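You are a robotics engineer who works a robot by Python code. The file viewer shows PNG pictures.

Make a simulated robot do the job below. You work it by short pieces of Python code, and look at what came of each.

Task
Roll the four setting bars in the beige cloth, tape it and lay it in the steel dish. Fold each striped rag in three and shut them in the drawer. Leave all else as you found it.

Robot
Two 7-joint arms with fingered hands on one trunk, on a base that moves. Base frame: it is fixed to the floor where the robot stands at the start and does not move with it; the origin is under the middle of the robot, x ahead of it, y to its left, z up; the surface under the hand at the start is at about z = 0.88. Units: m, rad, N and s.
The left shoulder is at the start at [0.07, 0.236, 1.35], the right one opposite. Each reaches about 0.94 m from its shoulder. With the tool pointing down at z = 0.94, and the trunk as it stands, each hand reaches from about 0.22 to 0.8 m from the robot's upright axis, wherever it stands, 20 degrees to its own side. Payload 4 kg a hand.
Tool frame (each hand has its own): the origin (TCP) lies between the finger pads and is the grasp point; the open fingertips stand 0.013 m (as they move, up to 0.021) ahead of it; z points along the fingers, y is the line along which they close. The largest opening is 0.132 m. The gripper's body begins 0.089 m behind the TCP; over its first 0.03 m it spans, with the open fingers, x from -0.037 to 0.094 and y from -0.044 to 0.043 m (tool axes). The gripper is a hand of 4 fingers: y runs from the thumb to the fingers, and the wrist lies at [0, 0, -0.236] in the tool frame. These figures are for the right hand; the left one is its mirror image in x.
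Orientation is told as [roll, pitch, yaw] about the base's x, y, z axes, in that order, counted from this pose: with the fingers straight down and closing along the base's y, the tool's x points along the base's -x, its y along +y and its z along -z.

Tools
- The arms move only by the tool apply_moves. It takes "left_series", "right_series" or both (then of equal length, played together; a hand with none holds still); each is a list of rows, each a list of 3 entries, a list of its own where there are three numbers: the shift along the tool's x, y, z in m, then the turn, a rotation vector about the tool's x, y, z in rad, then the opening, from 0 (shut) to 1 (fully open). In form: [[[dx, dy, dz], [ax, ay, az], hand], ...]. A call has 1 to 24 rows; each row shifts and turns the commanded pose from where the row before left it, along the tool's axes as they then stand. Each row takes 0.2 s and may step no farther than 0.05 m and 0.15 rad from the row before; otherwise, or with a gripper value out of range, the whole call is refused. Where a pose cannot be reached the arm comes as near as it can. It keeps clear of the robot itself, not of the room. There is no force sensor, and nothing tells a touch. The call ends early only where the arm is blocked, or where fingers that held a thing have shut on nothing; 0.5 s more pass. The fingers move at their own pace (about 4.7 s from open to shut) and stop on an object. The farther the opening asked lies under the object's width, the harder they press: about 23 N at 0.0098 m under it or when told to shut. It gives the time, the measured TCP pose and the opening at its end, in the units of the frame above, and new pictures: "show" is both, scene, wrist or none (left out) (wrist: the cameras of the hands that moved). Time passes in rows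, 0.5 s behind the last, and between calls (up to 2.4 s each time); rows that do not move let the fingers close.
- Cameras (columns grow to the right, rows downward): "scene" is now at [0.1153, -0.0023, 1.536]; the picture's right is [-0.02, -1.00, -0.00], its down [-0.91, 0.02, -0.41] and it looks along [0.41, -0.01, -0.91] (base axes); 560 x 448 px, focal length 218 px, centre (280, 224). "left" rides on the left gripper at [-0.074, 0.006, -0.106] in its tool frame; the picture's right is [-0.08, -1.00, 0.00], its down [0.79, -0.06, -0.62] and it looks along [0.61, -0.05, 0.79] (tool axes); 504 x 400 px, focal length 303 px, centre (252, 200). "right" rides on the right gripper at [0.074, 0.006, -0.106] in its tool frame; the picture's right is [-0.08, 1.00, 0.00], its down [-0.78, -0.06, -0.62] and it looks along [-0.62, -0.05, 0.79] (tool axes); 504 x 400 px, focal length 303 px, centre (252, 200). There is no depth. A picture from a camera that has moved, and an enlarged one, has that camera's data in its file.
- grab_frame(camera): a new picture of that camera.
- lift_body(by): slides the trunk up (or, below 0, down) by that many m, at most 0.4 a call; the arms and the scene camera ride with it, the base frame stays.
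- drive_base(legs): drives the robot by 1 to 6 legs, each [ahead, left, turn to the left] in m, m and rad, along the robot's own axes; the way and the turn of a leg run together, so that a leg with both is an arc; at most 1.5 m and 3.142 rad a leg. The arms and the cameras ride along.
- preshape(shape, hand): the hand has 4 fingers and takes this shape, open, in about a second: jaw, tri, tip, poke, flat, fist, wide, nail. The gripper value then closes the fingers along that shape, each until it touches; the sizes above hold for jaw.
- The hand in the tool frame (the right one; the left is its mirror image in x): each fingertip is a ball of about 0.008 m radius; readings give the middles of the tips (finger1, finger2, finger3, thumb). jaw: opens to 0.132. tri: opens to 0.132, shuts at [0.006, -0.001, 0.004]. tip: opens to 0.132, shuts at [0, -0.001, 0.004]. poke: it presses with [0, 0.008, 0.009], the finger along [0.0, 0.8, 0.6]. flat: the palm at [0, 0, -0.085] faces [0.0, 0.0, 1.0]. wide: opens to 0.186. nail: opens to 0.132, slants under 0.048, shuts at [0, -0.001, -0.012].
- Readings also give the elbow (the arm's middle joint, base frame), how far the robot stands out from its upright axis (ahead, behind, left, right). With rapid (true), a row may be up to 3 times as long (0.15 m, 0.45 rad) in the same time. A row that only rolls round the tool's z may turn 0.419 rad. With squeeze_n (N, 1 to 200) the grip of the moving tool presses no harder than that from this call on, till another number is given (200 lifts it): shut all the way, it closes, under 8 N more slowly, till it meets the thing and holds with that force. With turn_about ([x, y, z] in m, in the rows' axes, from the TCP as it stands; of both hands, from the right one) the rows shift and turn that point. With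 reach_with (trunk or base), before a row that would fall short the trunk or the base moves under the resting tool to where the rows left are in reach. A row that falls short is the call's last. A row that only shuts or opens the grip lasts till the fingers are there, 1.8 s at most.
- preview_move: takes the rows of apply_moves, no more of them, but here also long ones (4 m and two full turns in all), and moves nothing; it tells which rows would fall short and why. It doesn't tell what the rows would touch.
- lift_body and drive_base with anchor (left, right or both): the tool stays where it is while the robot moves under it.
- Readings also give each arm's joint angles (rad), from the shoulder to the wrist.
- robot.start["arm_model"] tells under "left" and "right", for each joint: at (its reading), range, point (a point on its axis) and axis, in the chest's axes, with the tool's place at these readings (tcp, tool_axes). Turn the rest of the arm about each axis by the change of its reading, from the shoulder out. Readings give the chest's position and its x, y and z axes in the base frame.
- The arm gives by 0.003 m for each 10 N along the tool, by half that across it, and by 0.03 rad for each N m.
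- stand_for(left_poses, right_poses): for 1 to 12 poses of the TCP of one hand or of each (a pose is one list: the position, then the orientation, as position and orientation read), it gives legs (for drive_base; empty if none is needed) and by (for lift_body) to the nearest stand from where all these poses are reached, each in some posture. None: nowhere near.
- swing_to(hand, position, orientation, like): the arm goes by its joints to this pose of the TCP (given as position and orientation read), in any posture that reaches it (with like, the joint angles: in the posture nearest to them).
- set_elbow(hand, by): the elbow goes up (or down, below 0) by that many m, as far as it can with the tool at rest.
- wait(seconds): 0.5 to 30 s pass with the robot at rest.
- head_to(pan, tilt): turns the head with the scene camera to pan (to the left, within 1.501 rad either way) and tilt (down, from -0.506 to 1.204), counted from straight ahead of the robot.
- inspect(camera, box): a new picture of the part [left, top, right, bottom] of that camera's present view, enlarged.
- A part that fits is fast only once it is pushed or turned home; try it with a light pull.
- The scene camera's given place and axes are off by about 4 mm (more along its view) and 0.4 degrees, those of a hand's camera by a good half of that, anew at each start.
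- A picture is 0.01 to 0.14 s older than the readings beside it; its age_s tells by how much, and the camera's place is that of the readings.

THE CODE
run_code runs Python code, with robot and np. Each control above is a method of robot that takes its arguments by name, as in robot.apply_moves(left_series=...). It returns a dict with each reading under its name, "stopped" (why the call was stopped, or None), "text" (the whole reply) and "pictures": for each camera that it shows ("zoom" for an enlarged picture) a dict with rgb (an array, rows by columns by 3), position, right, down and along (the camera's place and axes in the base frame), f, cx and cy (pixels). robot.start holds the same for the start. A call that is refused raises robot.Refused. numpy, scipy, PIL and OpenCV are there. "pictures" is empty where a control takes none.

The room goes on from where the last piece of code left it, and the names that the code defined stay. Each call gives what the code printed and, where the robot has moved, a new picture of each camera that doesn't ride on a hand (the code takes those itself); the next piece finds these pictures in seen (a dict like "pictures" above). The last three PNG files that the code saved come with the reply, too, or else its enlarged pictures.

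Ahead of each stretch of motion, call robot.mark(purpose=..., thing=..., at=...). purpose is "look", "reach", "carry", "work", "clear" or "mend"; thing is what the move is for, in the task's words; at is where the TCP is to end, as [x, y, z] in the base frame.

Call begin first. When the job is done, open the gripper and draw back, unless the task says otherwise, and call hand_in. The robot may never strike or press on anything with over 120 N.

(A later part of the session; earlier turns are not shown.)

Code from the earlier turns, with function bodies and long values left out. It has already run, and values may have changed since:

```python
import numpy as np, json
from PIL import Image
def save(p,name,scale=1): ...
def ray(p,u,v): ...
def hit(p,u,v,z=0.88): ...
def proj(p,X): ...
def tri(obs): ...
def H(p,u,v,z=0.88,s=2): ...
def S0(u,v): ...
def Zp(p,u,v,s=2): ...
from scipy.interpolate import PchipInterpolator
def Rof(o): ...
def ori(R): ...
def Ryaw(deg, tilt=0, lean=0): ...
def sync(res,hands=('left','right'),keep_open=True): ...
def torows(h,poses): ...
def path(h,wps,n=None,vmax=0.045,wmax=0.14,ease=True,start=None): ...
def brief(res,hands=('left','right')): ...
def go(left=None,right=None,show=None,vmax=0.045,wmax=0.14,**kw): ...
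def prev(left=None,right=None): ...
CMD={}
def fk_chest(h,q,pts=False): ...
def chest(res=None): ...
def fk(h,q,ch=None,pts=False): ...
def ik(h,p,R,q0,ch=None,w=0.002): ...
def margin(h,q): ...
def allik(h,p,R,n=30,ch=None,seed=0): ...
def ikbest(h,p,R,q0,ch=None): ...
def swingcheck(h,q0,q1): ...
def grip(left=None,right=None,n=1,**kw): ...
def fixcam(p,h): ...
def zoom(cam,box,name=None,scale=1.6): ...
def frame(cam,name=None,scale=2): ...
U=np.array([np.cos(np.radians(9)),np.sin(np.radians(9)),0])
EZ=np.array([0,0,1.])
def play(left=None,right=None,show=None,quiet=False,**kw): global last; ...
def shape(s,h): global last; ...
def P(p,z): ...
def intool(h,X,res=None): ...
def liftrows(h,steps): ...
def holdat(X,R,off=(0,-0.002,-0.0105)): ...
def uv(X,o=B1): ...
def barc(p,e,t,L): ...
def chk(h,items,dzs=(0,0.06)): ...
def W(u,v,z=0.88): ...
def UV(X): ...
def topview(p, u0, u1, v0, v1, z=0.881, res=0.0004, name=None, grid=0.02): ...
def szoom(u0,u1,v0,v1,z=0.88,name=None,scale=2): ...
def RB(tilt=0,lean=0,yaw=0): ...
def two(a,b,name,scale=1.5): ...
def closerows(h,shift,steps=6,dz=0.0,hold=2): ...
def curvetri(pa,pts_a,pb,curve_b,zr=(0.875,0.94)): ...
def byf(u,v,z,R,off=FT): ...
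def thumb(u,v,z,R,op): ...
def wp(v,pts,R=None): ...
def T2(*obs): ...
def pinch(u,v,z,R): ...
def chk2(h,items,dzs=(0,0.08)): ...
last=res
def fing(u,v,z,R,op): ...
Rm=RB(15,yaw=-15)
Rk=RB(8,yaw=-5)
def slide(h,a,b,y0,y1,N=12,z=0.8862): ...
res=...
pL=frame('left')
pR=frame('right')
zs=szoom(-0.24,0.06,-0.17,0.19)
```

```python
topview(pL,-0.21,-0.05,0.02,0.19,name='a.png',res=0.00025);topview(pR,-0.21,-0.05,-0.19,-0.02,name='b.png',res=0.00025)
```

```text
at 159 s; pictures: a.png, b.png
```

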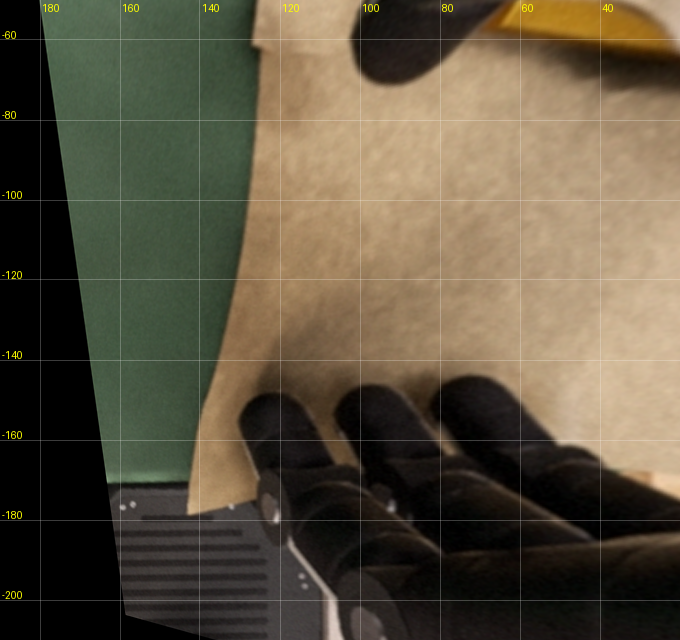

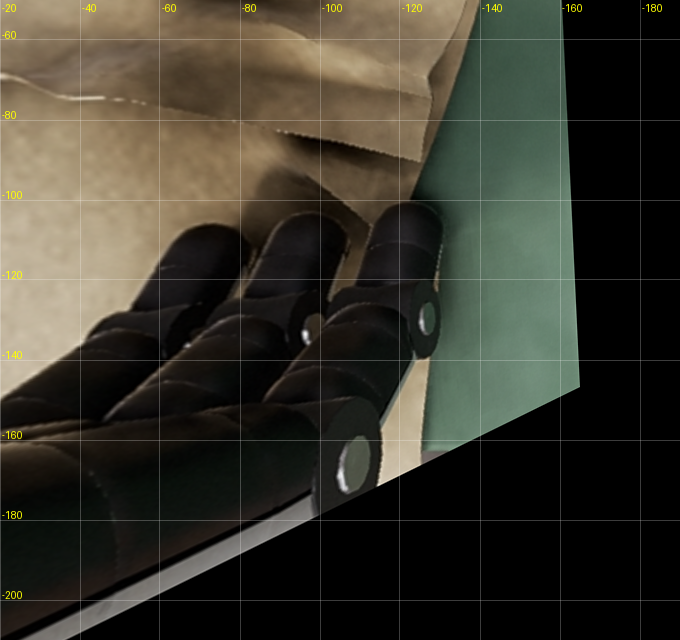

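```python
def ft(uf,zf,ut,zt,v,yaw=0):
    """pose from the middles of the finger tips and thumb tip (u in mm)"""
    du=(ut-uf)/1000;dz=zt-zf;d=np.hypot(du,dz)
    tilt=np.degrees(np.arctan2(dz,du)-np.arctan2(0.001,d));op=max(0,d-0.018)
    R=RB(tilt,yaw=yaw);return (W(uf/1000,v,zf)-R@np.array([0,op/2+0.008,0.005]),R,op/0.132)
def ftrows(keys):
    """keys: (row, uf, zf, ut, zt, v, yaw)"""
    K=np.array(keys,float);f=PchipInterpolator(K[:,0],K[:,1:])
    return [ft(*f(i)) for i in range(int(K[0,0])+1,int(K[-1,0])+1)]
def tipsuv(h,res=None):
    res=res or last
    return [UV(np.array(res[h+'_position'])+Rof(res[h+'_orientation'])@np.array(t)) for t in res[h+'_fingertips']]
print(tipsuv('left'),tipsuv('right'))
robot.mark(purpose="reach",thing="near edge of the beige cloth",at=W(-0.16,-0.092,0.883).tolist())
kl=[(0,-154.7,0.8875,-80,0.9075,0.100,5),(1,-157,0.895,-81,0.912,0.100,5),(4,-198,0.896,-98,0.910,0.102,1),(6,-208,0.883,-103,0.898,0.103,0),(8,-209,0.869,-103,0.8860,0.103,0),(9,-209,0.869,-104,0.8860,0.103,0),(15,-209,0.869,-130,0.8860,0.103,0)]
kr=[(0,-111,0.8885,-36,0.9085,-0.103,6),(1,-113,0.898,-38,0.917,-0.103,6),(4,-186,0.898,-101,0.914,-0.095,1),(6,-201,0.884,-115,0.900,-0.092,0),(8,-202,0.869,-116,0.8868,-0.092,0),(9,-202,0.869,-116,0.8868,-0.092,0),(15,-202,0.869,-123,0.8868,-0.092,0)]
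res=play(ftrows(kl),ftrows(kr))
print(tipsuv('left'),tipsuv('right'))
pL=frame('left');pR=frame('right');two(pL,pR,'b.png')
zs=szoom(-0.24,0.06,-0.17,0.19);topview(zs,-0.24,0.06,-0.17,0.19,name='a.png')
```

```text
[array([-0.1566,  0.1228,  0.8876]), array([-0.1542,  0.1005,  0.8874]), array([-0.1521,  0.0774,  0.8878]), array([-0.0806,  0.1058,  0.9084])] [array([-0.1093, -0.1241,  0.8885]), array([-0.1107, -0.1019,  0.8878]), array([-0.1145, -0.0787,  0.8889]), array([-0.0369, -0.0937,  0.9096])]
left pos [0.1199 0.2001 0.8825] err mm [-0.7  0.2  0.8] ori [-11.3   0.2  99.2] open 0.067 
   tips [[-0.023, 0.0395, 0.0051], [0.0004, 0.0401, 0.0059], [0.0221, 0.0395, 0.0053], [0.0004, -0.0449, 0.0038]] 
   q [1.379, 0.382, -2.239, 2.33, -1.187, -0.817, 0.335] elb [0.1939, 0.4242, 1.298]
right pos [0.1572 0.009  0.883 ] err mm [-0.8  0.6  0.9] ori [-12.   -0.2  99.1] open 0.0624 
   tips [[0.0231, 0.0385, 0.0048], [-0.0004, 0.0389, 0.0053], [-0.0229, 0.0393, 0.0053], [-0.0002, -0.0406, 0.0032]] 
   q [1.424, 0.084, -2.225, 2.217, -1.218, -0.689, 0.56] elb [0.3089, -0.1471, 1.3111]
t 162.7 chest [-0.1332, 0.0236, 1.3803] base [-0.1388, 0.0214, 0.162]
[array([-0.2099,  0.1261,  0.8697]), array([-0.2102,  0.1027,  0.8689]), array([-0.2097,  0.081 ,  0.8696]), array([-0.1273,  0.103 ,  0.8876])] [array([-0.2017, -0.1144,  0.8702]), array([-0.2021, -0.0909,  0.8697]), array([-0.2025, -0.0684,  0.8698]), array([-0.1247, -0.091 ,  0.8883])]
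at 163 s; pictures: scene, b.png, a.png
```

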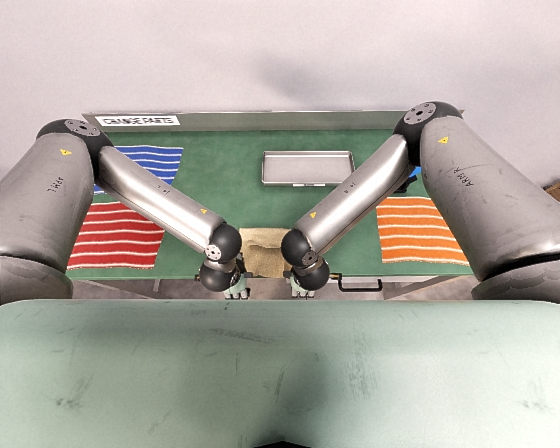

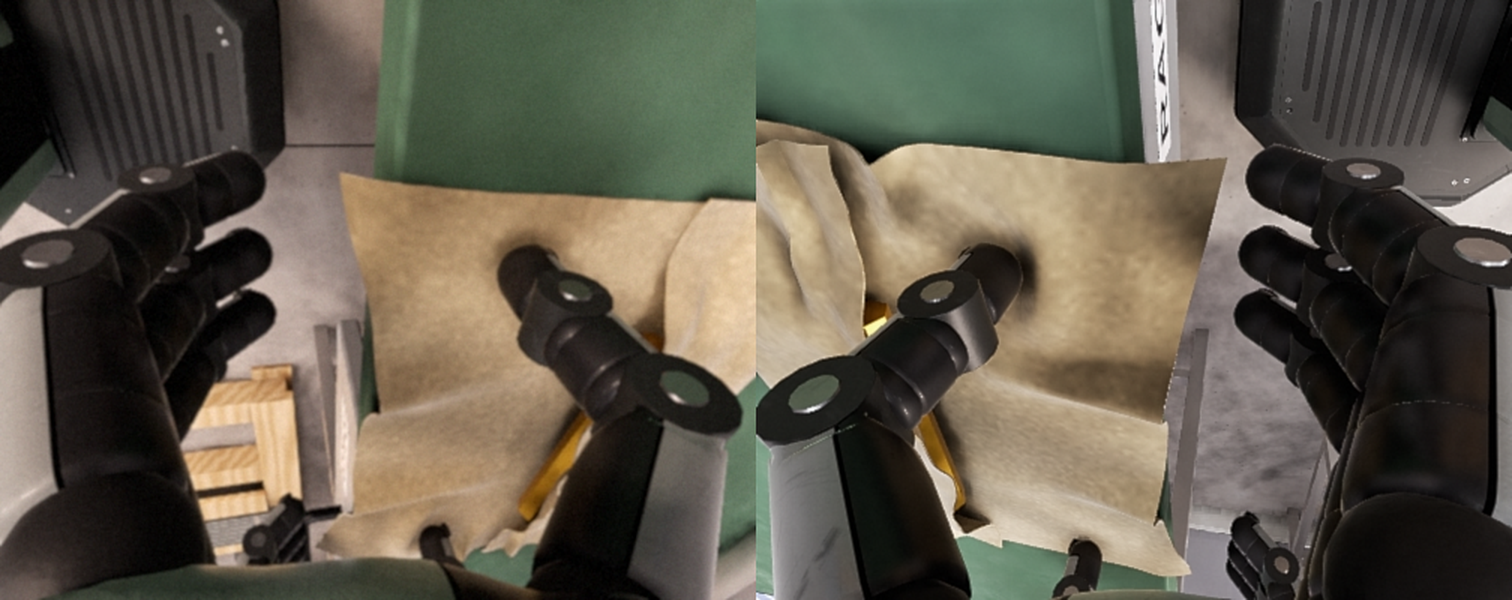

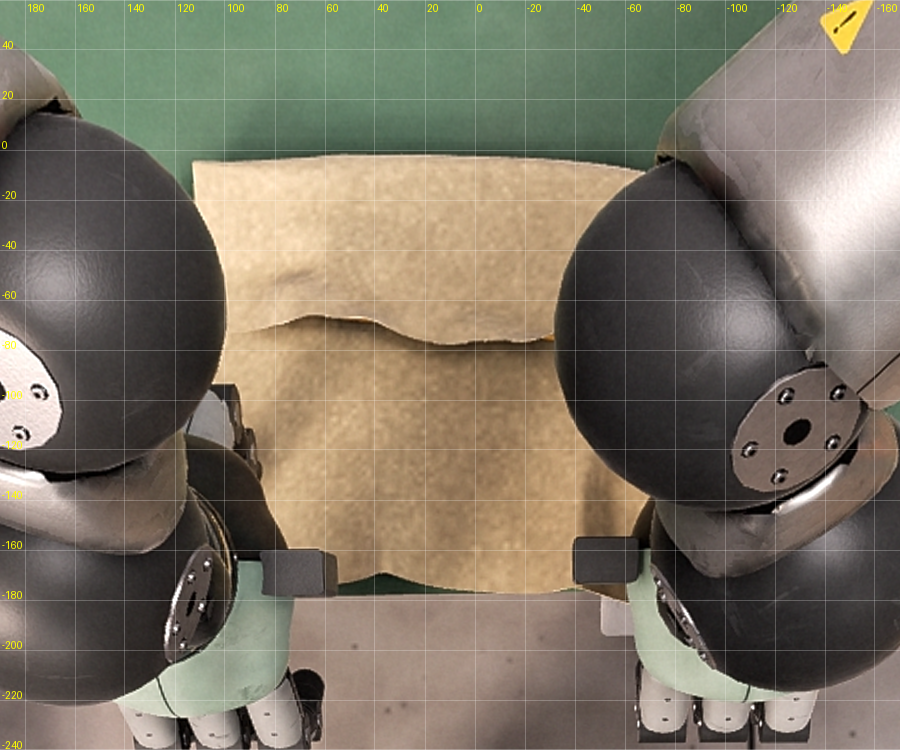

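```python
import inspect as _i
pS=frame('scene','s.png',2)
pL=frame('left');pR=frame('right');two(pL,pR,'w.png')
z=szoom(-0.24,0.06,-0.2,0.2,name='z.png')
```

```text
at 163 s; pictures: s.png, w.png, z.png
```

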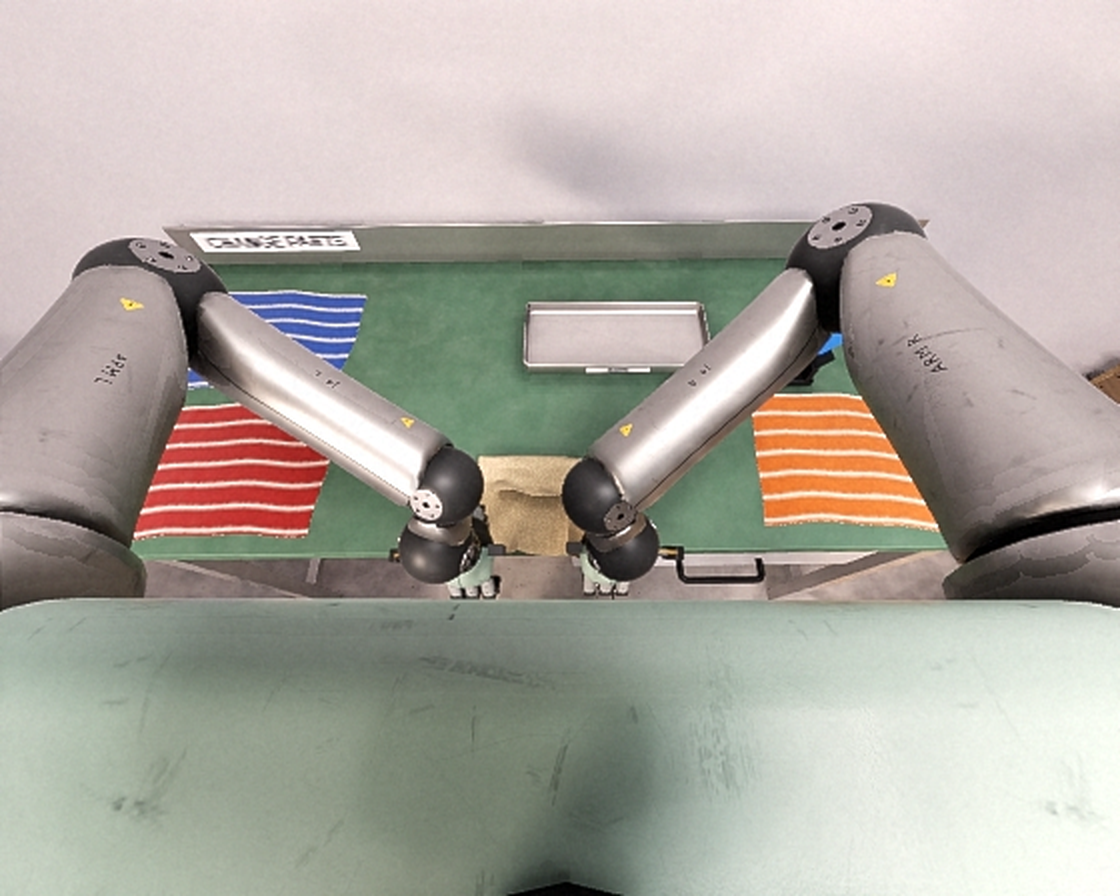

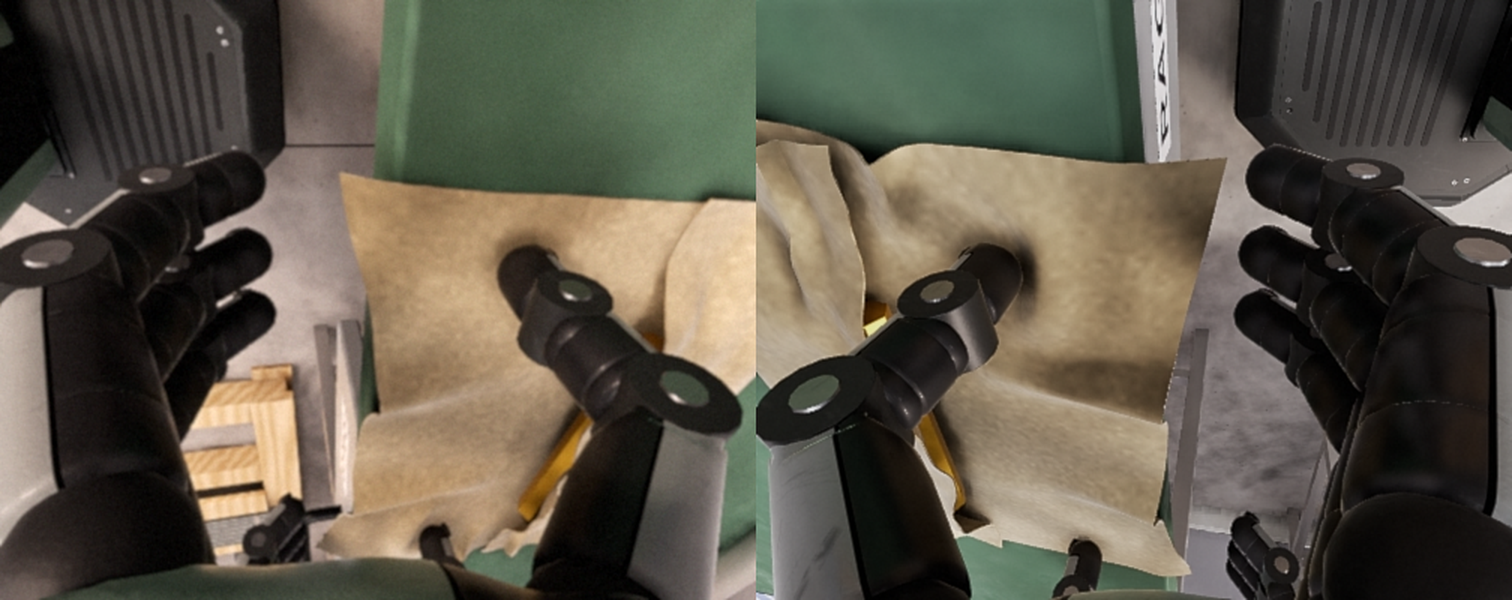

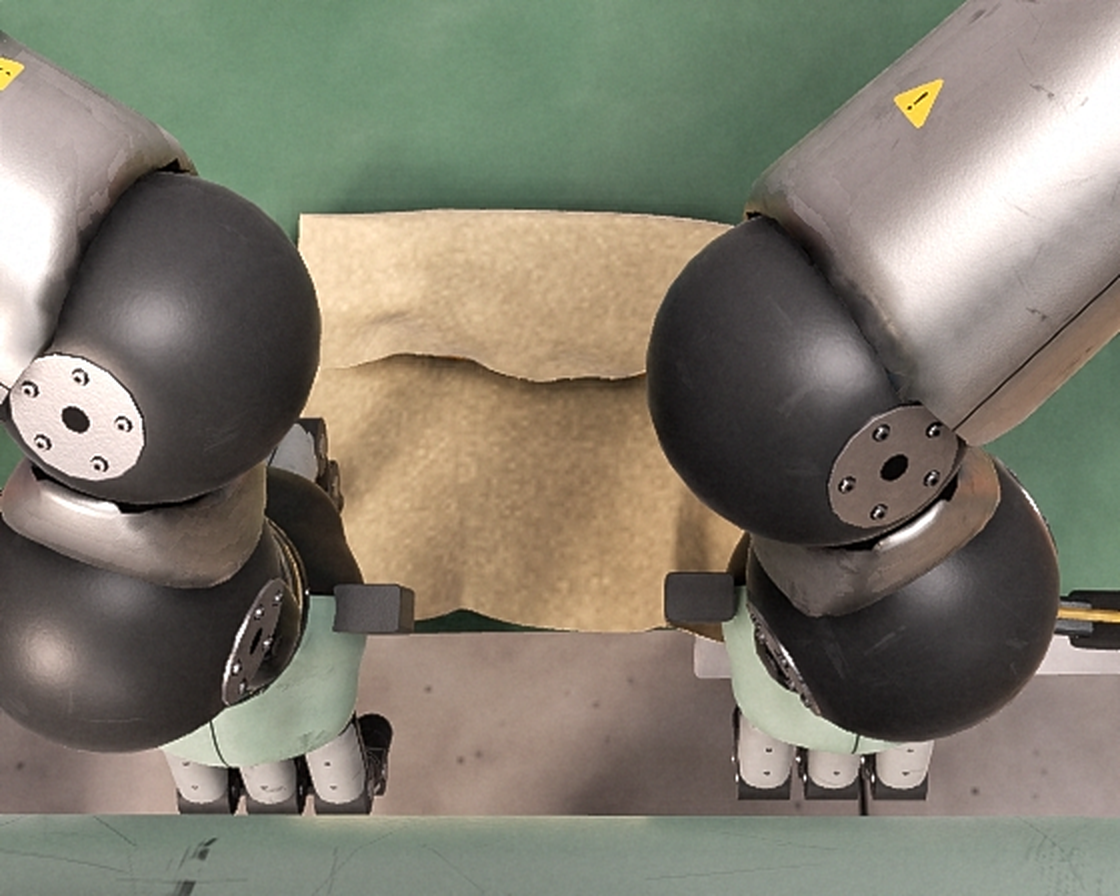

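```python
print([np.round(t*1000,1) for t in tipsuv('left')])
print([np.round(t*1000,1) for t in tipsuv('right')])
p,R,o=CMD['left']
print('cmd thumb',UV(p+R@np.array([0,-(o*0.132/2+0.010),0.004]))*1000,'cmd fing',UV(p+R@np.array([0,(o*0.132/2+0.008),0.005]))*1000,o*0.132)
p,R,o=CMD['right']
print('cmd thumb',UV(p+R@np.array([0,-(o*0.132/2+0.010),0.004]))*1000,'cmd fing',UV(p+R@np.array([0,(o*0.132/2+0.008),0.005]))*1000,o*0.132)
```

```text
[array([-209.9,  126.1,  869.7]), array([-210.2,  102.7,  868.9]), array([-209.7,   81. ,  869.6]), array([-127.3,  103. ,  887.6])]
[array([-201.7, -114.4,  870.2]), array([-202.1,  -90.9,  869.7]), array([-202.5,  -68.4,  869.8]), array([-124.7,  -91. ,  888.3])]
cmd thumb [-130.  103.  886.] cmd fing [-209.  103.  869.] 0.0628084154033477
cmd thumb [-123.   -92.   886.8] cmd fing [-202.  -92.  869.] 0.06298049147788622
at 163 s; pictures: none, as the robot has not moved
```

```python
p,R,o=CMD['left']
robot.mark(purpose='work',thing='beige cloth',at=list(p-U*0.018))
rows=[(p-EZ*0.0015,R,o)]+[(p-EZ*0.0015-U*s,R,o) for s in (0.004,0.009,0.014,0.018)]
res=play(left=rows,quiet=True)
print([np.round(t*1000,1) for t in tipsuv('left')])
pL=frame('left');pR=frame('right');two(pL,pR,'w.png')
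```

```text
[array([-226.3,  125.8,  869.7]), array([-226.3,  103. ,  870.4]), array([-226.3,   79.9,  869.1]), array([-146.8,  103.1,  887.4])]
at 164 s; pictures: scene, w.png
```

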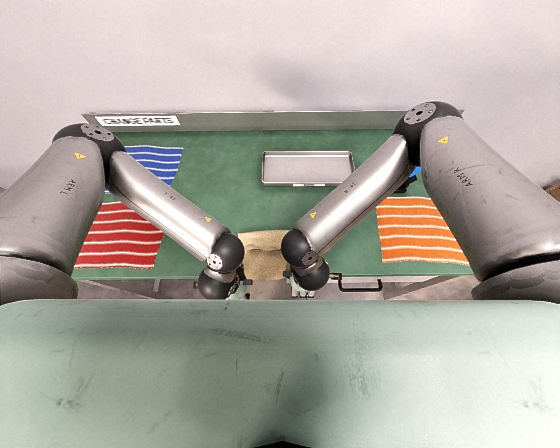

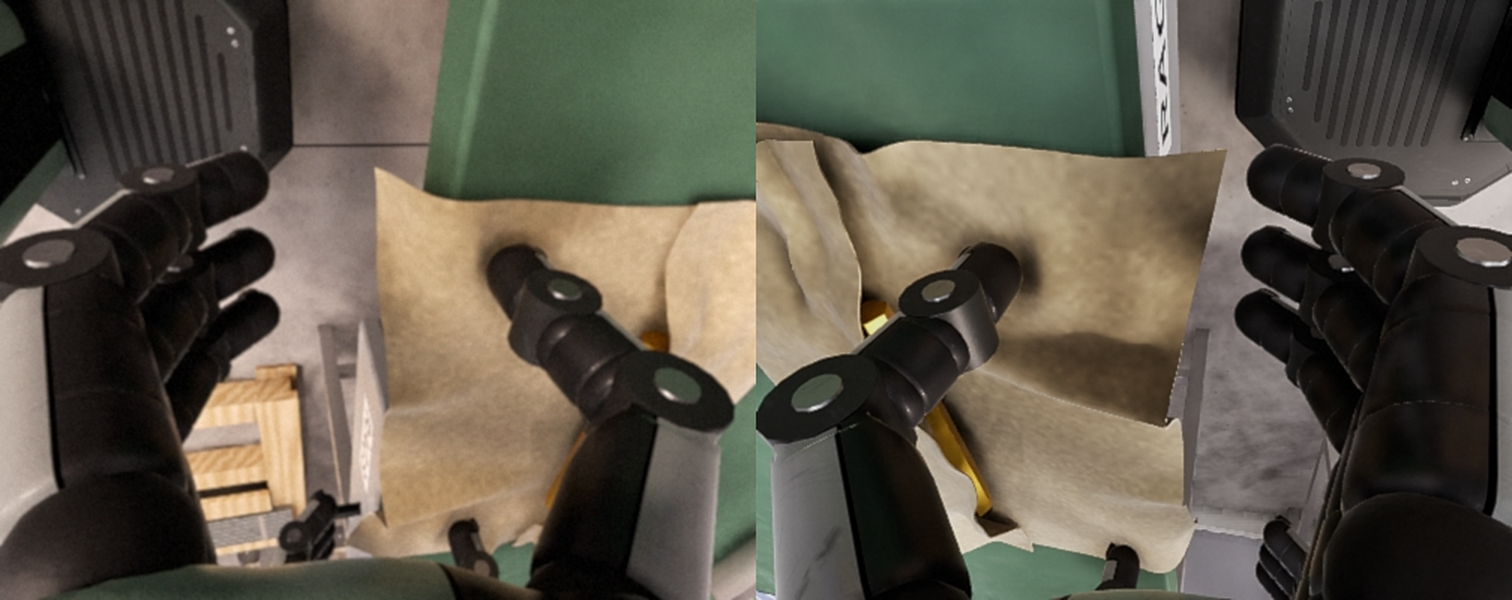

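```python
a=topview(pL,-0.24,-0.02,-0.02,0.16,z=0.881,res=0.0003)
b=topview(pR,-0.24,-0.02,-0.15,0.03,z=0.881,res=0.0003)
im=Image.new('RGB',(a.width+b.width,a.height));im.paste(a,(0,0));im.paste(b,(a.width,0));im.save('t.png')
z=szoom(-0.24,0.06,-0.2,0.2,name='z.png')
```

```text
at 164 s; pictures: t.png, z.png
```

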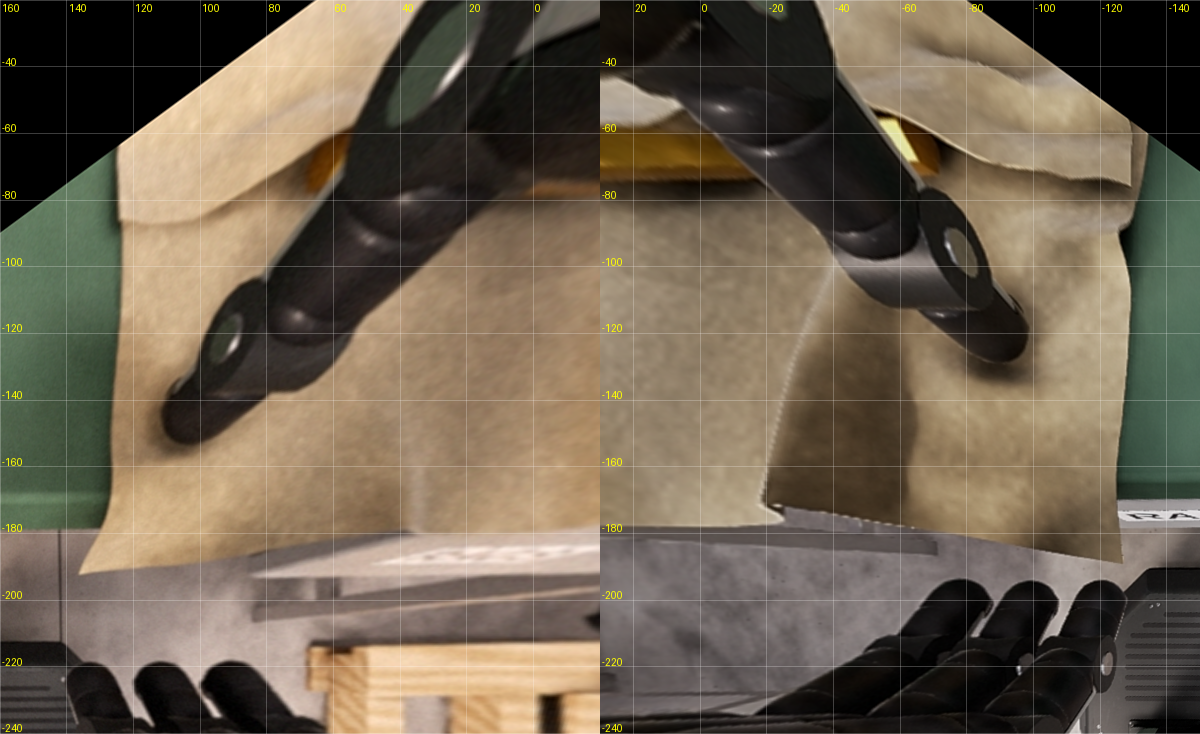

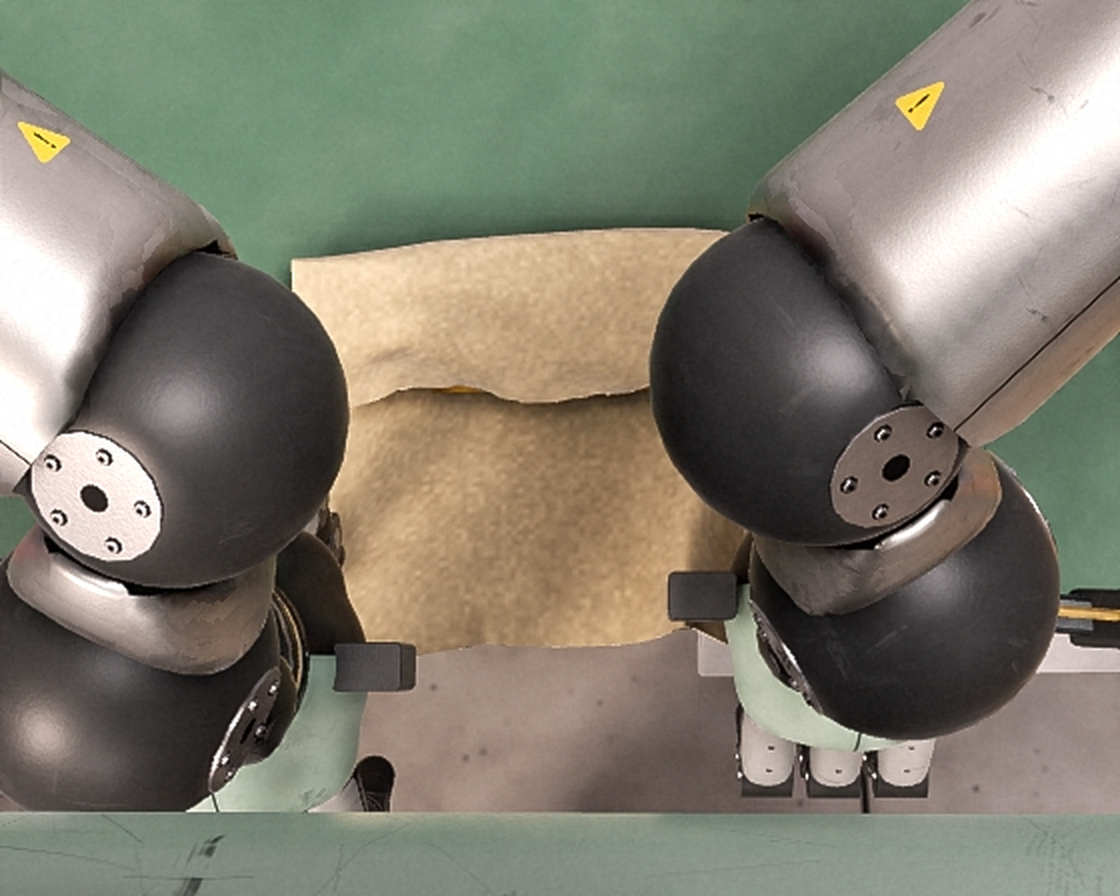

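```python
kl=[(0,-227,0.8675,-148,0.8845,0.103,0),(5,-203,0.866,-147,0.8855,0.103,0),(9,-184,0.869,-147,0.886,0.103,0),(12,-180.5,0.881,-147,0.887,0.103,0)]
kr=[(0,-202,0.869,-123,0.8868,-0.094,0),(5,-189,0.864,-124,0.8865,-0.094,0),(9,-176,0.866,-124,0.8865,-0.094,0),(12,-174,0.881,-125,0.8875,-0.094,0)]
kr=[(k[0],k[1],k[2],k[3],k[4],-0.092,0) for k in kr]
L=ftrows(kl);Rr=ftrows(kr)
for s in (L,Rr):
    print([ (round(np.degrees(ori(r[1])[0]),1),round(r[2]*132,1)) for r in s])
print(robot.preview_move(left_series=torows('left',L),right_series=torows('right',Rr))['text'])
# distal phalanx direction
o,d=ray(pL,150/1.5,178/1.5);ot=intool('left',o);dt=Rof(last['left_orientation']).T@d
print(ot+dt*(-0.031-ot[0])/dt[0])
o,d=ray(pL,45/1.5,255/1.5);dt=Rof(last['left_orientation']).T@d
print(ot+dt*(-0.033-ot[0])/dt[0])
```

```text
[(np.float64(-12.8), np.float64(58.6)), (np.float64(-14.1), np.float64(54.4)), (np.float64(-15.4), np.float64(50.1)), (np.float64(-16.8), np.float64(45.7)), (np.float64(-18.2), np.float64(41.3)), (np.float64(-19.9), np.float64(36.3)), (np.float64(-21.6), np.float64(30.8)), (np.float64(-22.9), np.float64(26.0)), (np.float64(-23.3), np.float64(22.7)), (np.float64(-21.2), np.float64(20.2)), (np.float64(-16.0), np.float64(17.7)), (np.float64(-8.5), np.float64(16.0))]
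[(np.float64(-13.5), np.float64(60.8)), (np.float64(-15.0), np.float64(58.5)), (np.float64(-16.3), np.float64(56.0)), (np.float64(-17.4), np.float64(53.5)), (np.float64(-18.3), np.float64(50.8)), (np.float64(-19.1), np.float64(47.5)), (np.float64(-20.0), np.float64(43.6)), (np.float64(-20.5), np.float64(40.1)), (np.float64(-20.5), np.float64(37.9)), (np.float64(-18.3), np.float64(35.9)), (np.float64(-13.3), np.float64(33.4)), (np.float64(-6.4), np.float64(31.4))]
every row is in reach
left fingertips at the last pose, as now bent (base frame): [[0.086, 0.217, 0.878], [0.089, 0.194, 0.878], [0.093, 0.172, 0.878], [0.168, 0.207, 0.891]]
right fingertips at the last pose, as now bent (base frame): [[0.137, -0.019, 0.878], [0.133, 0.004, 0.878], [0.13, 0.027, 0.878], [0.212, 0.017, 0.889]]
[-0.031   0.0557 -0.0099]
[-0.033   0.0582 -0.0467]
at 164 s; pictures: scene
```

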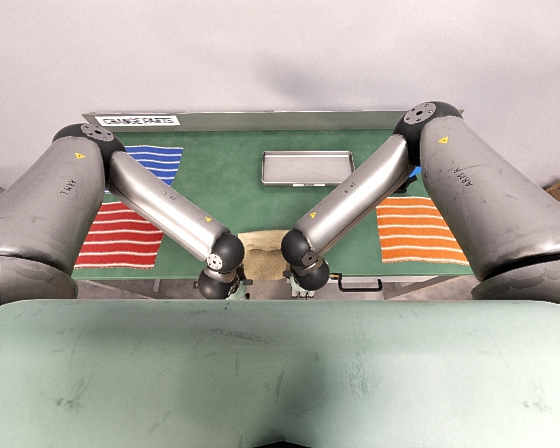

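```python
robot.mark(purpose='reach',thing='near edge of the beige cloth',at=list(L[-1][0]))
res=play(left=L,right=Rr,quiet=True,squeeze_n=12)
print(res['stopped'])
for h in ('left','right'): print([np.round(t*1000,1) for t in tipsuv(h)])
pL=frame('left');pR=frame('right');two(pL,pR,'w.png')
```

```text
, tilt: [0.0, 1.1]
stopped in row 9 (left hand): the arm was blocked (arm near the other arm); the commanded pose is now the measured one
stopped in row 9 (left hand): the arm was blocked (arm near the other arm); the commanded pose is now the measured one
[array([-188. ,  125.7,  869.6]), array([-186.3,  103.1,  870.6]), array([-188.4,   79.3,  870.8]), array([-145.4,  102.4,  887.4])]
[array([-173.4, -113.1,  870.9]), array([-172.9,  -90.4,  871.1]), array([-173.6,  -68.3,  870.1]), array([-130.9,  -90.1,  889.5])]
at 167 s; pictures: scene, w.png
```

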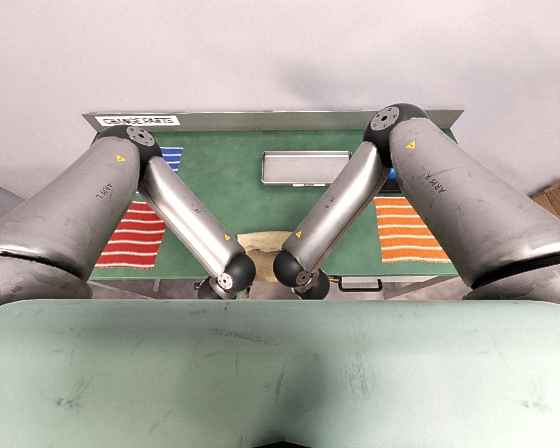

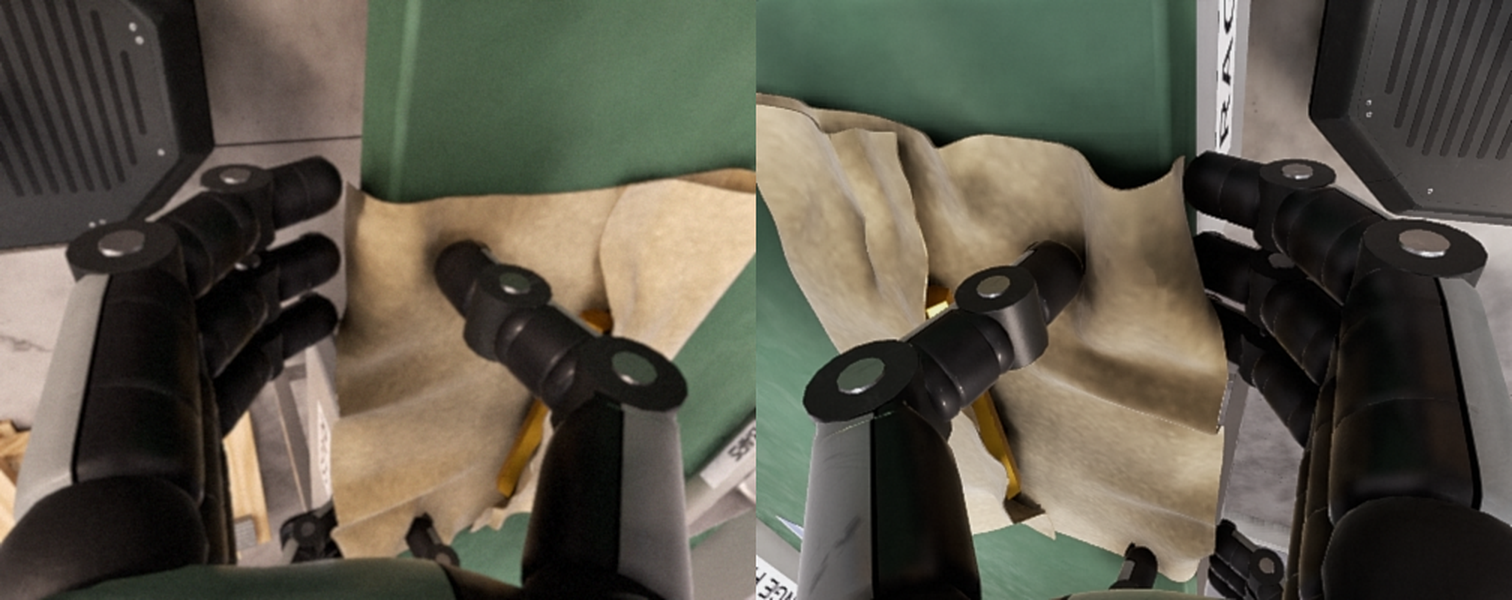

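```python
print(last['text'])
a=zoom('left',[170,310,330,400],'a.png',2)
b=zoom('right',[220,310,380,400],'b.png',2)
z=szoom(-0.32,0.06,-0.25,0.25,z=0.95,name='z.png')
```

```text
t: 166.3
left_position: [0.1208, 0.1998, 0.8821]
left_orientation: [-0.368, 0.007, 1.73]
left_opening: 0.0276
left_shape: jaw
left_fingertips: [[-0.023, 0.0201, 0.0055], [-0.0004, 0.0182, 0.0053], [0.0234, 0.0202, 0.0045], [0.0005, -0.026, 0.0043]]
left_joint angles: [1.34, 0.162, -2.363, 2.344, -1.412, -1.03, 0.777]
left_elbow: [0.217, 0.354, 1.28]
right_position: [0.1688, 0.0116, 0.8827]
right_orientation: [-0.36, -0.005, 1.735]
right_opening: 0.0342
right_shape: jaw
right_fingertips: [[0.0225, 0.0231, 0.0038], [-0.0002, 0.0225, 0.0039], [-0.0223, 0.0234, 0.0048], [-0.0003, -0.0233, 0.0015]]
right_joint angles: [1.428, -0.068, -2.318, 2.217, -1.321, -0.82, 0.806]
right_elbow: [0.2971, -0.0971, 1.3099]
left joints allow a turn about the tool's z of: [0.524, -2.269]
right joints allow a turn about the tool's z of: [2.269, -3.84]
trunk travel left (down, up): [-0.86, 0.08]
robot x, y, heading: [-0.1388, 0.0214, 0.162]
stands out: [0.49, 0.29, 0.35, 0.3]
chest position: [-0.1328, 0.0234, 1.3803]
chest axes: [[0.9867, 0.1625, -0.0027], [-0.1625, 0.9867, -0.0004], [0.0026, 0.0008, 1.0]]
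head pan, tilt: [0.0, 1.1]
stopped in row 9 (left hand): the arm was blocked (arm near the other arm); the commanded pose is now the measured one
at 167 s; pictures: a.png, b.png, z.png
```

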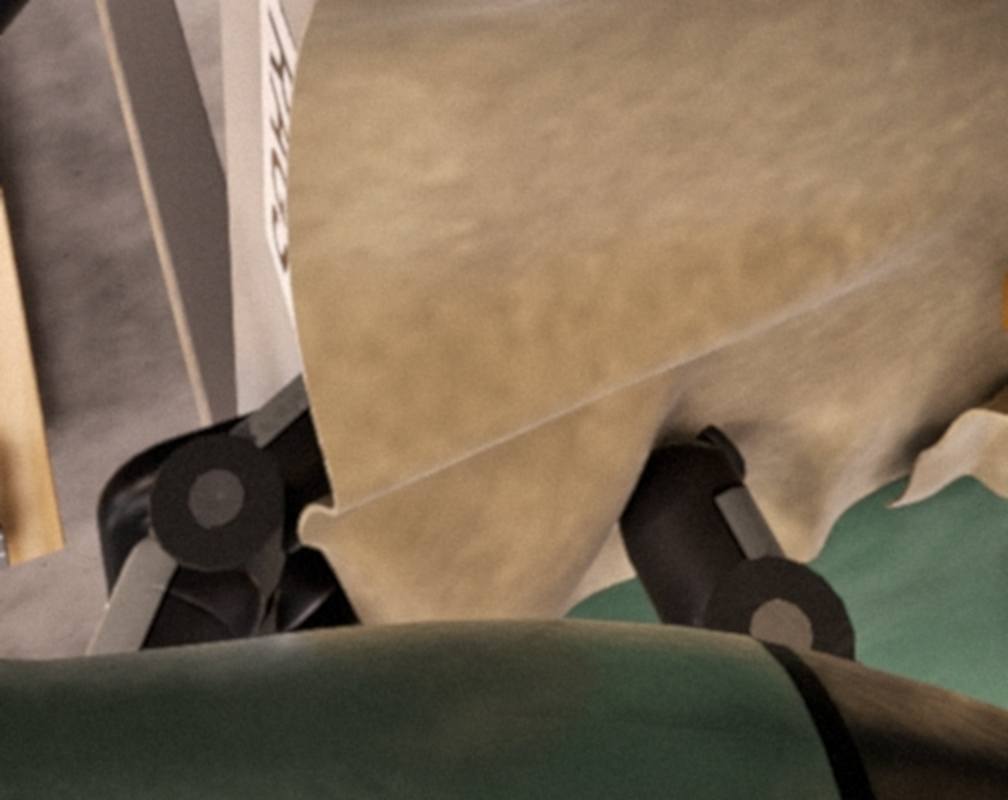

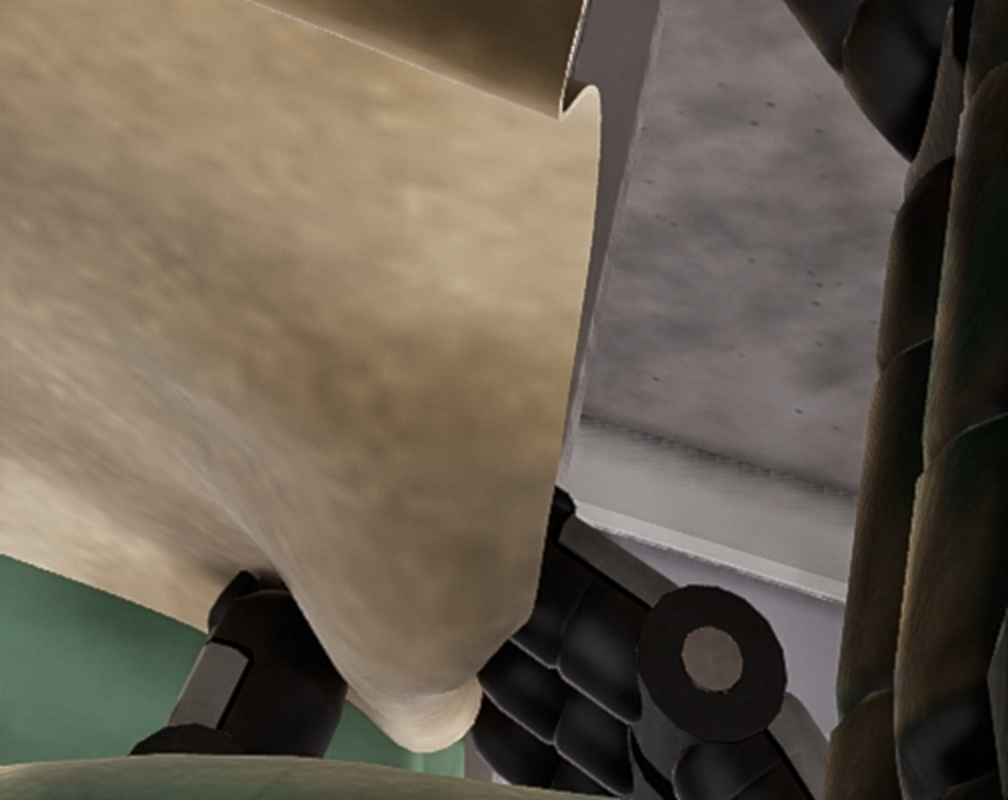

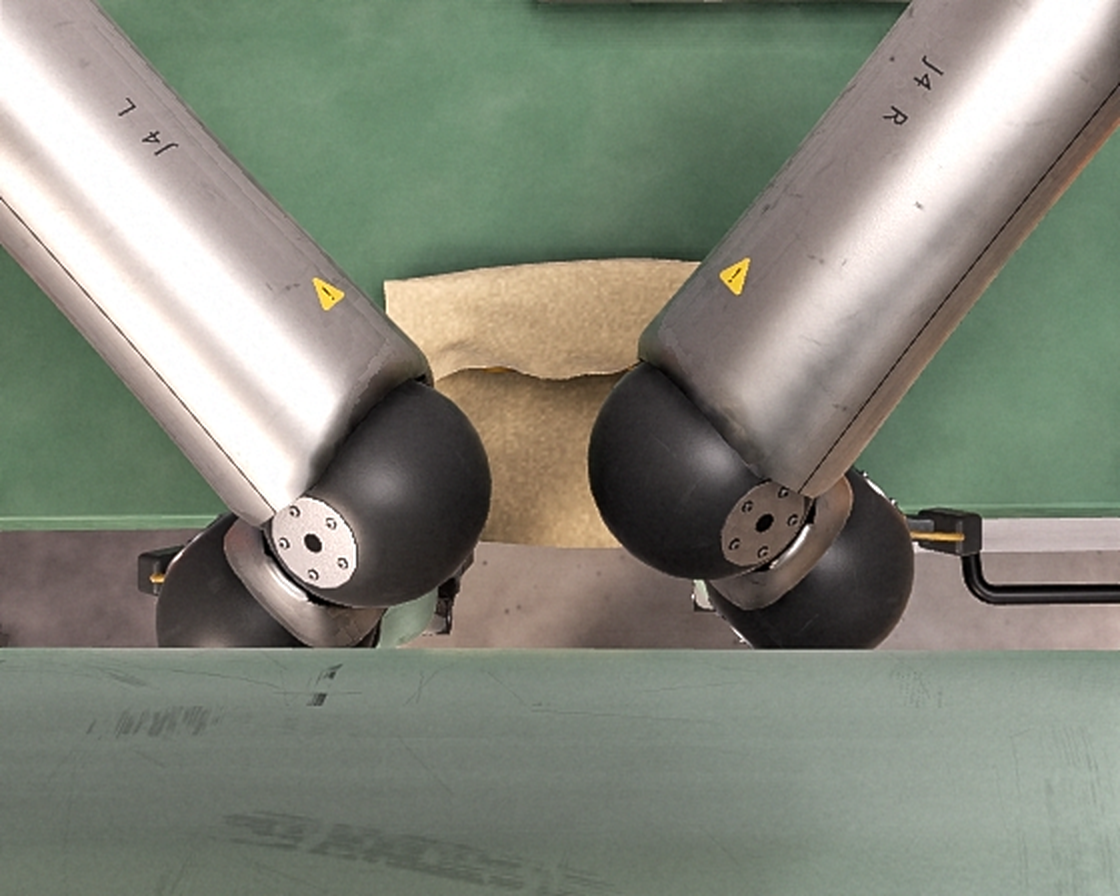

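```python
kl=[(0,-187,0.8706,-145,0.8865,0.1025,0),(2,-182,0.880,-146,0.8865,0.1025,0),(4,-178,0.8905,-146,0.8875,0.1025,0)]
kr=[(0,-174,0.871,-127,0.888,-0.091,0),(2,-174,0.880,-129,0.888,-0.091,0),(4,-171,0.891,-131,0.889,-0.091,0)]
L=ftrows(kl);Rr=ftrows(kr)
res=play(left=L,right=Rr,quiet=True)
print(res['stopped'])
for h in ('left','right'): print([np.round(t*1000,1) for t in tipsuv(h)])
pL=frame('left');pR=frame('right');two(pL,pR,'w.png')
a=zoom('left',[170,310,330,400]);b=zoom('right',[200,310,360,400]);two(a,b,'a.png')
```

```text
None
[array([-174.8,  125.5,  890.1]), array([-176.2,  102.1,  889.7]), array([-175. ,   79. ,  889.5]), array([-150.7,  102.4,  889. ])]
[array([-168.5, -113.7,  890.8]), array([-168.1,  -90.9,  890.3]), array([-167.3,  -68.1,  890.1]), array([-137.7,  -90.2,  890.6])]
at 169 s; pictures: scene, w.png, a.png
```

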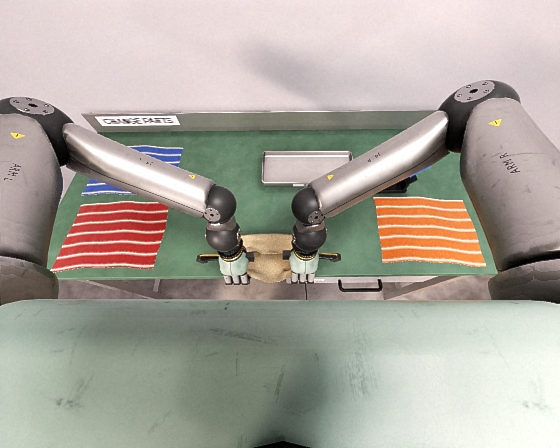

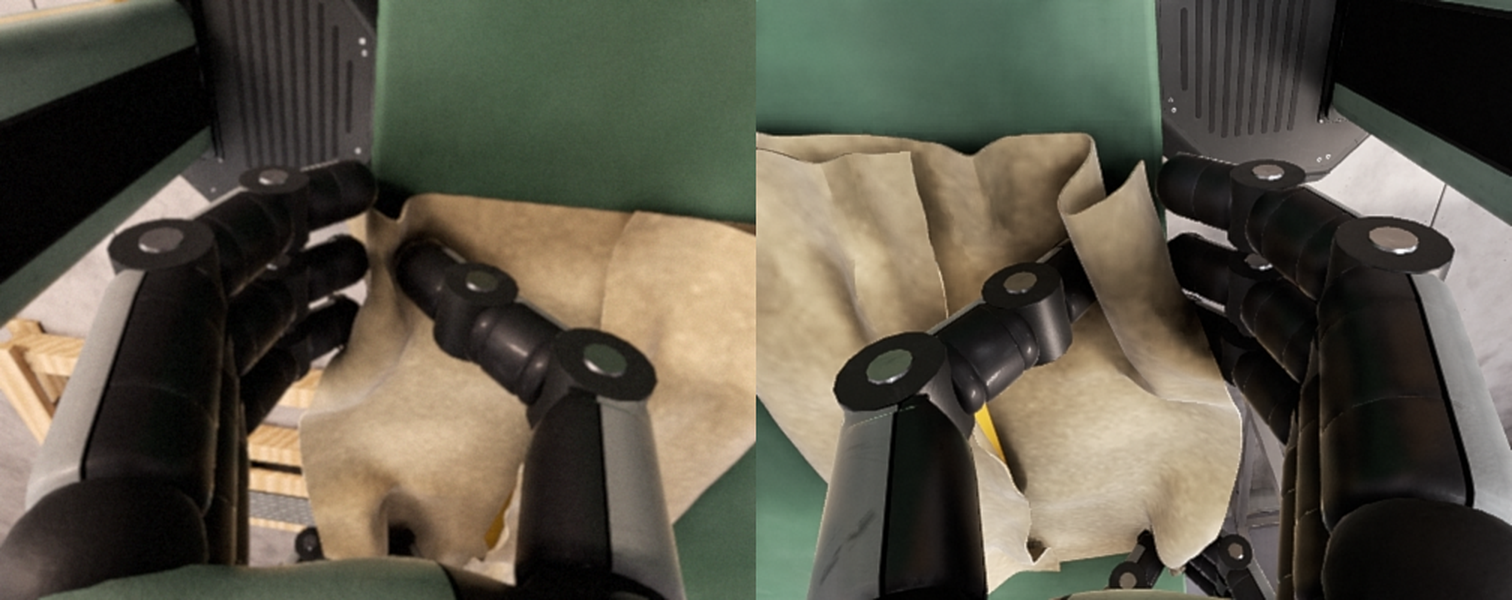

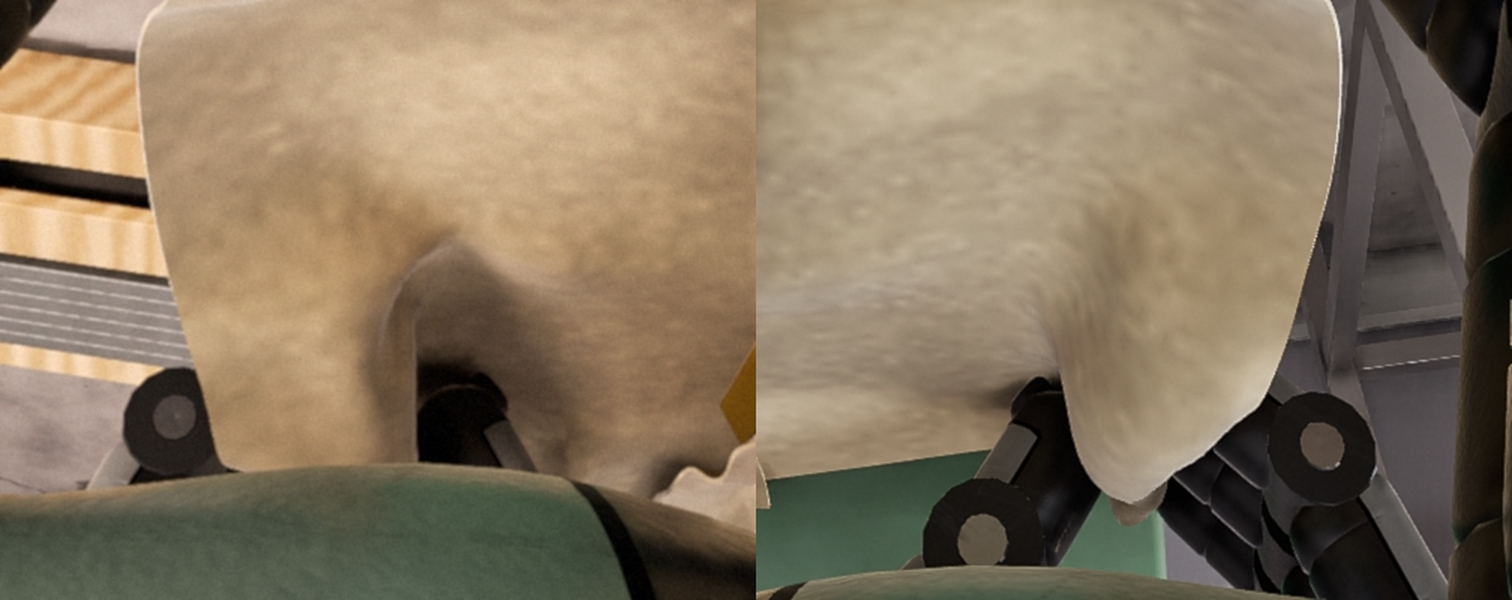

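```python
robot.mark(purpose='reach',thing='near edge of the beige cloth',at=list(CMD['left'][0]))
L=closerows('left',[0,0,0],steps=4,hold=3);Rr=closerows('right',[0,0,0],steps=5,hold=2)
res=play(left=L,right=Rr,quiet=True,squeeze_n=15)
for h in ('left','right'): 
    t=tipsuv(h);print([np.round(x*1000,1) for x in t],np.linalg.norm(t[1]-t[3]),res[h+'_opening'])
pL=frame('left');pR=frame('right');two(pL,pR,'w.png')
```

```text
[array([-161. ,  125. ,  890.2]), array([-173.8,  102. ,  886.3]), array([-162.4,   78.4,  890.1]), array([-157.6,  101.8,  890. ])] 0.016618363336983608 0.0
[array([-153.4, -113.9,  891.6]), array([-164.9,  -91. ,  888.4]), array([-152.2,  -68.2,  890.7]), array([-148.4,  -92.1,  892.8])] 0.017111984104714456 0.0016
at 172 s; pictures: scene, w.png
```

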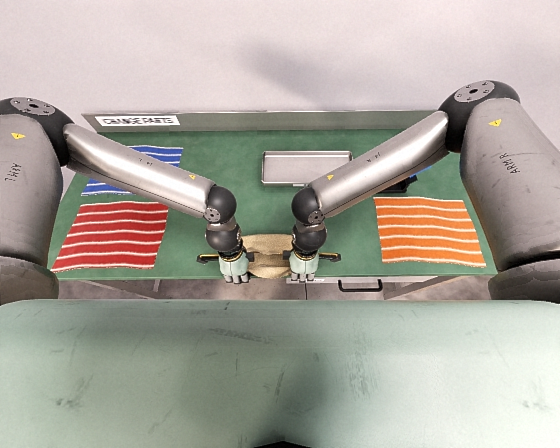

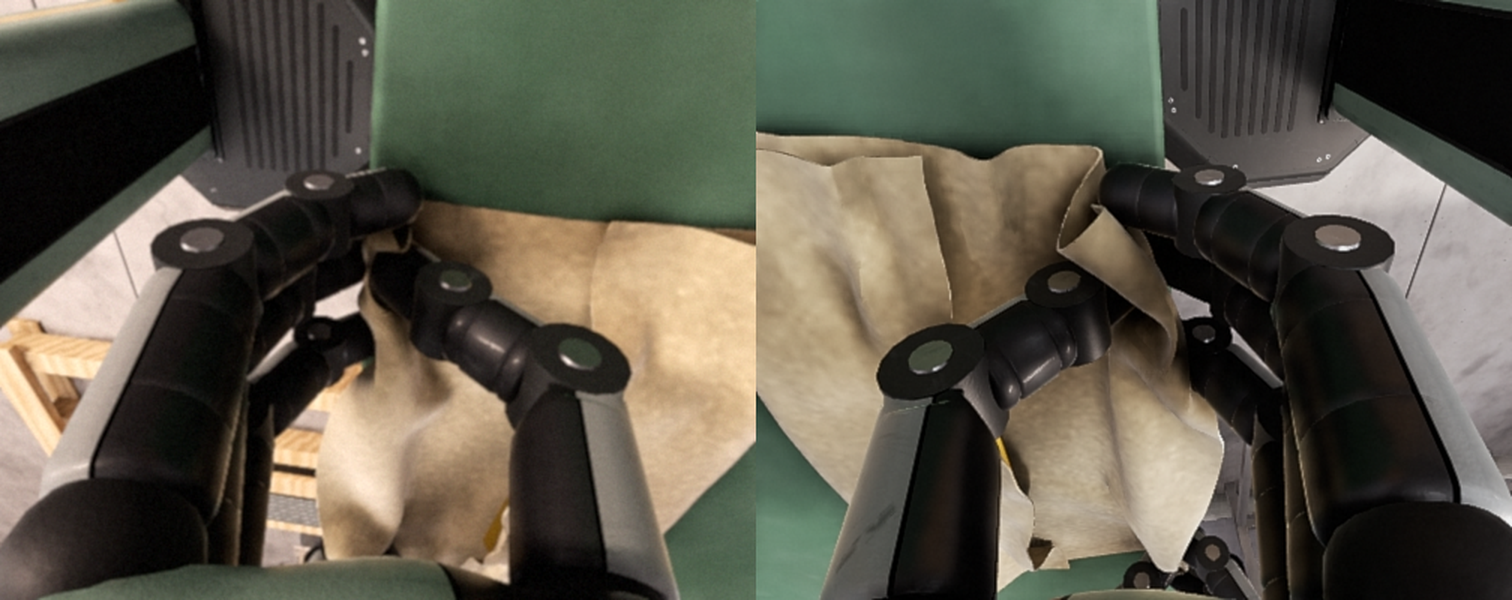

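```python
z=szoom(-0.24,0.06,-0.2,0.2,name='z.png')
topview(z,-0.22,0.04,-0.17,0.17,z=0.893,res=0.0003,name='t.png')
```

```text
at 174 s; pictures: z.png, t.png
```

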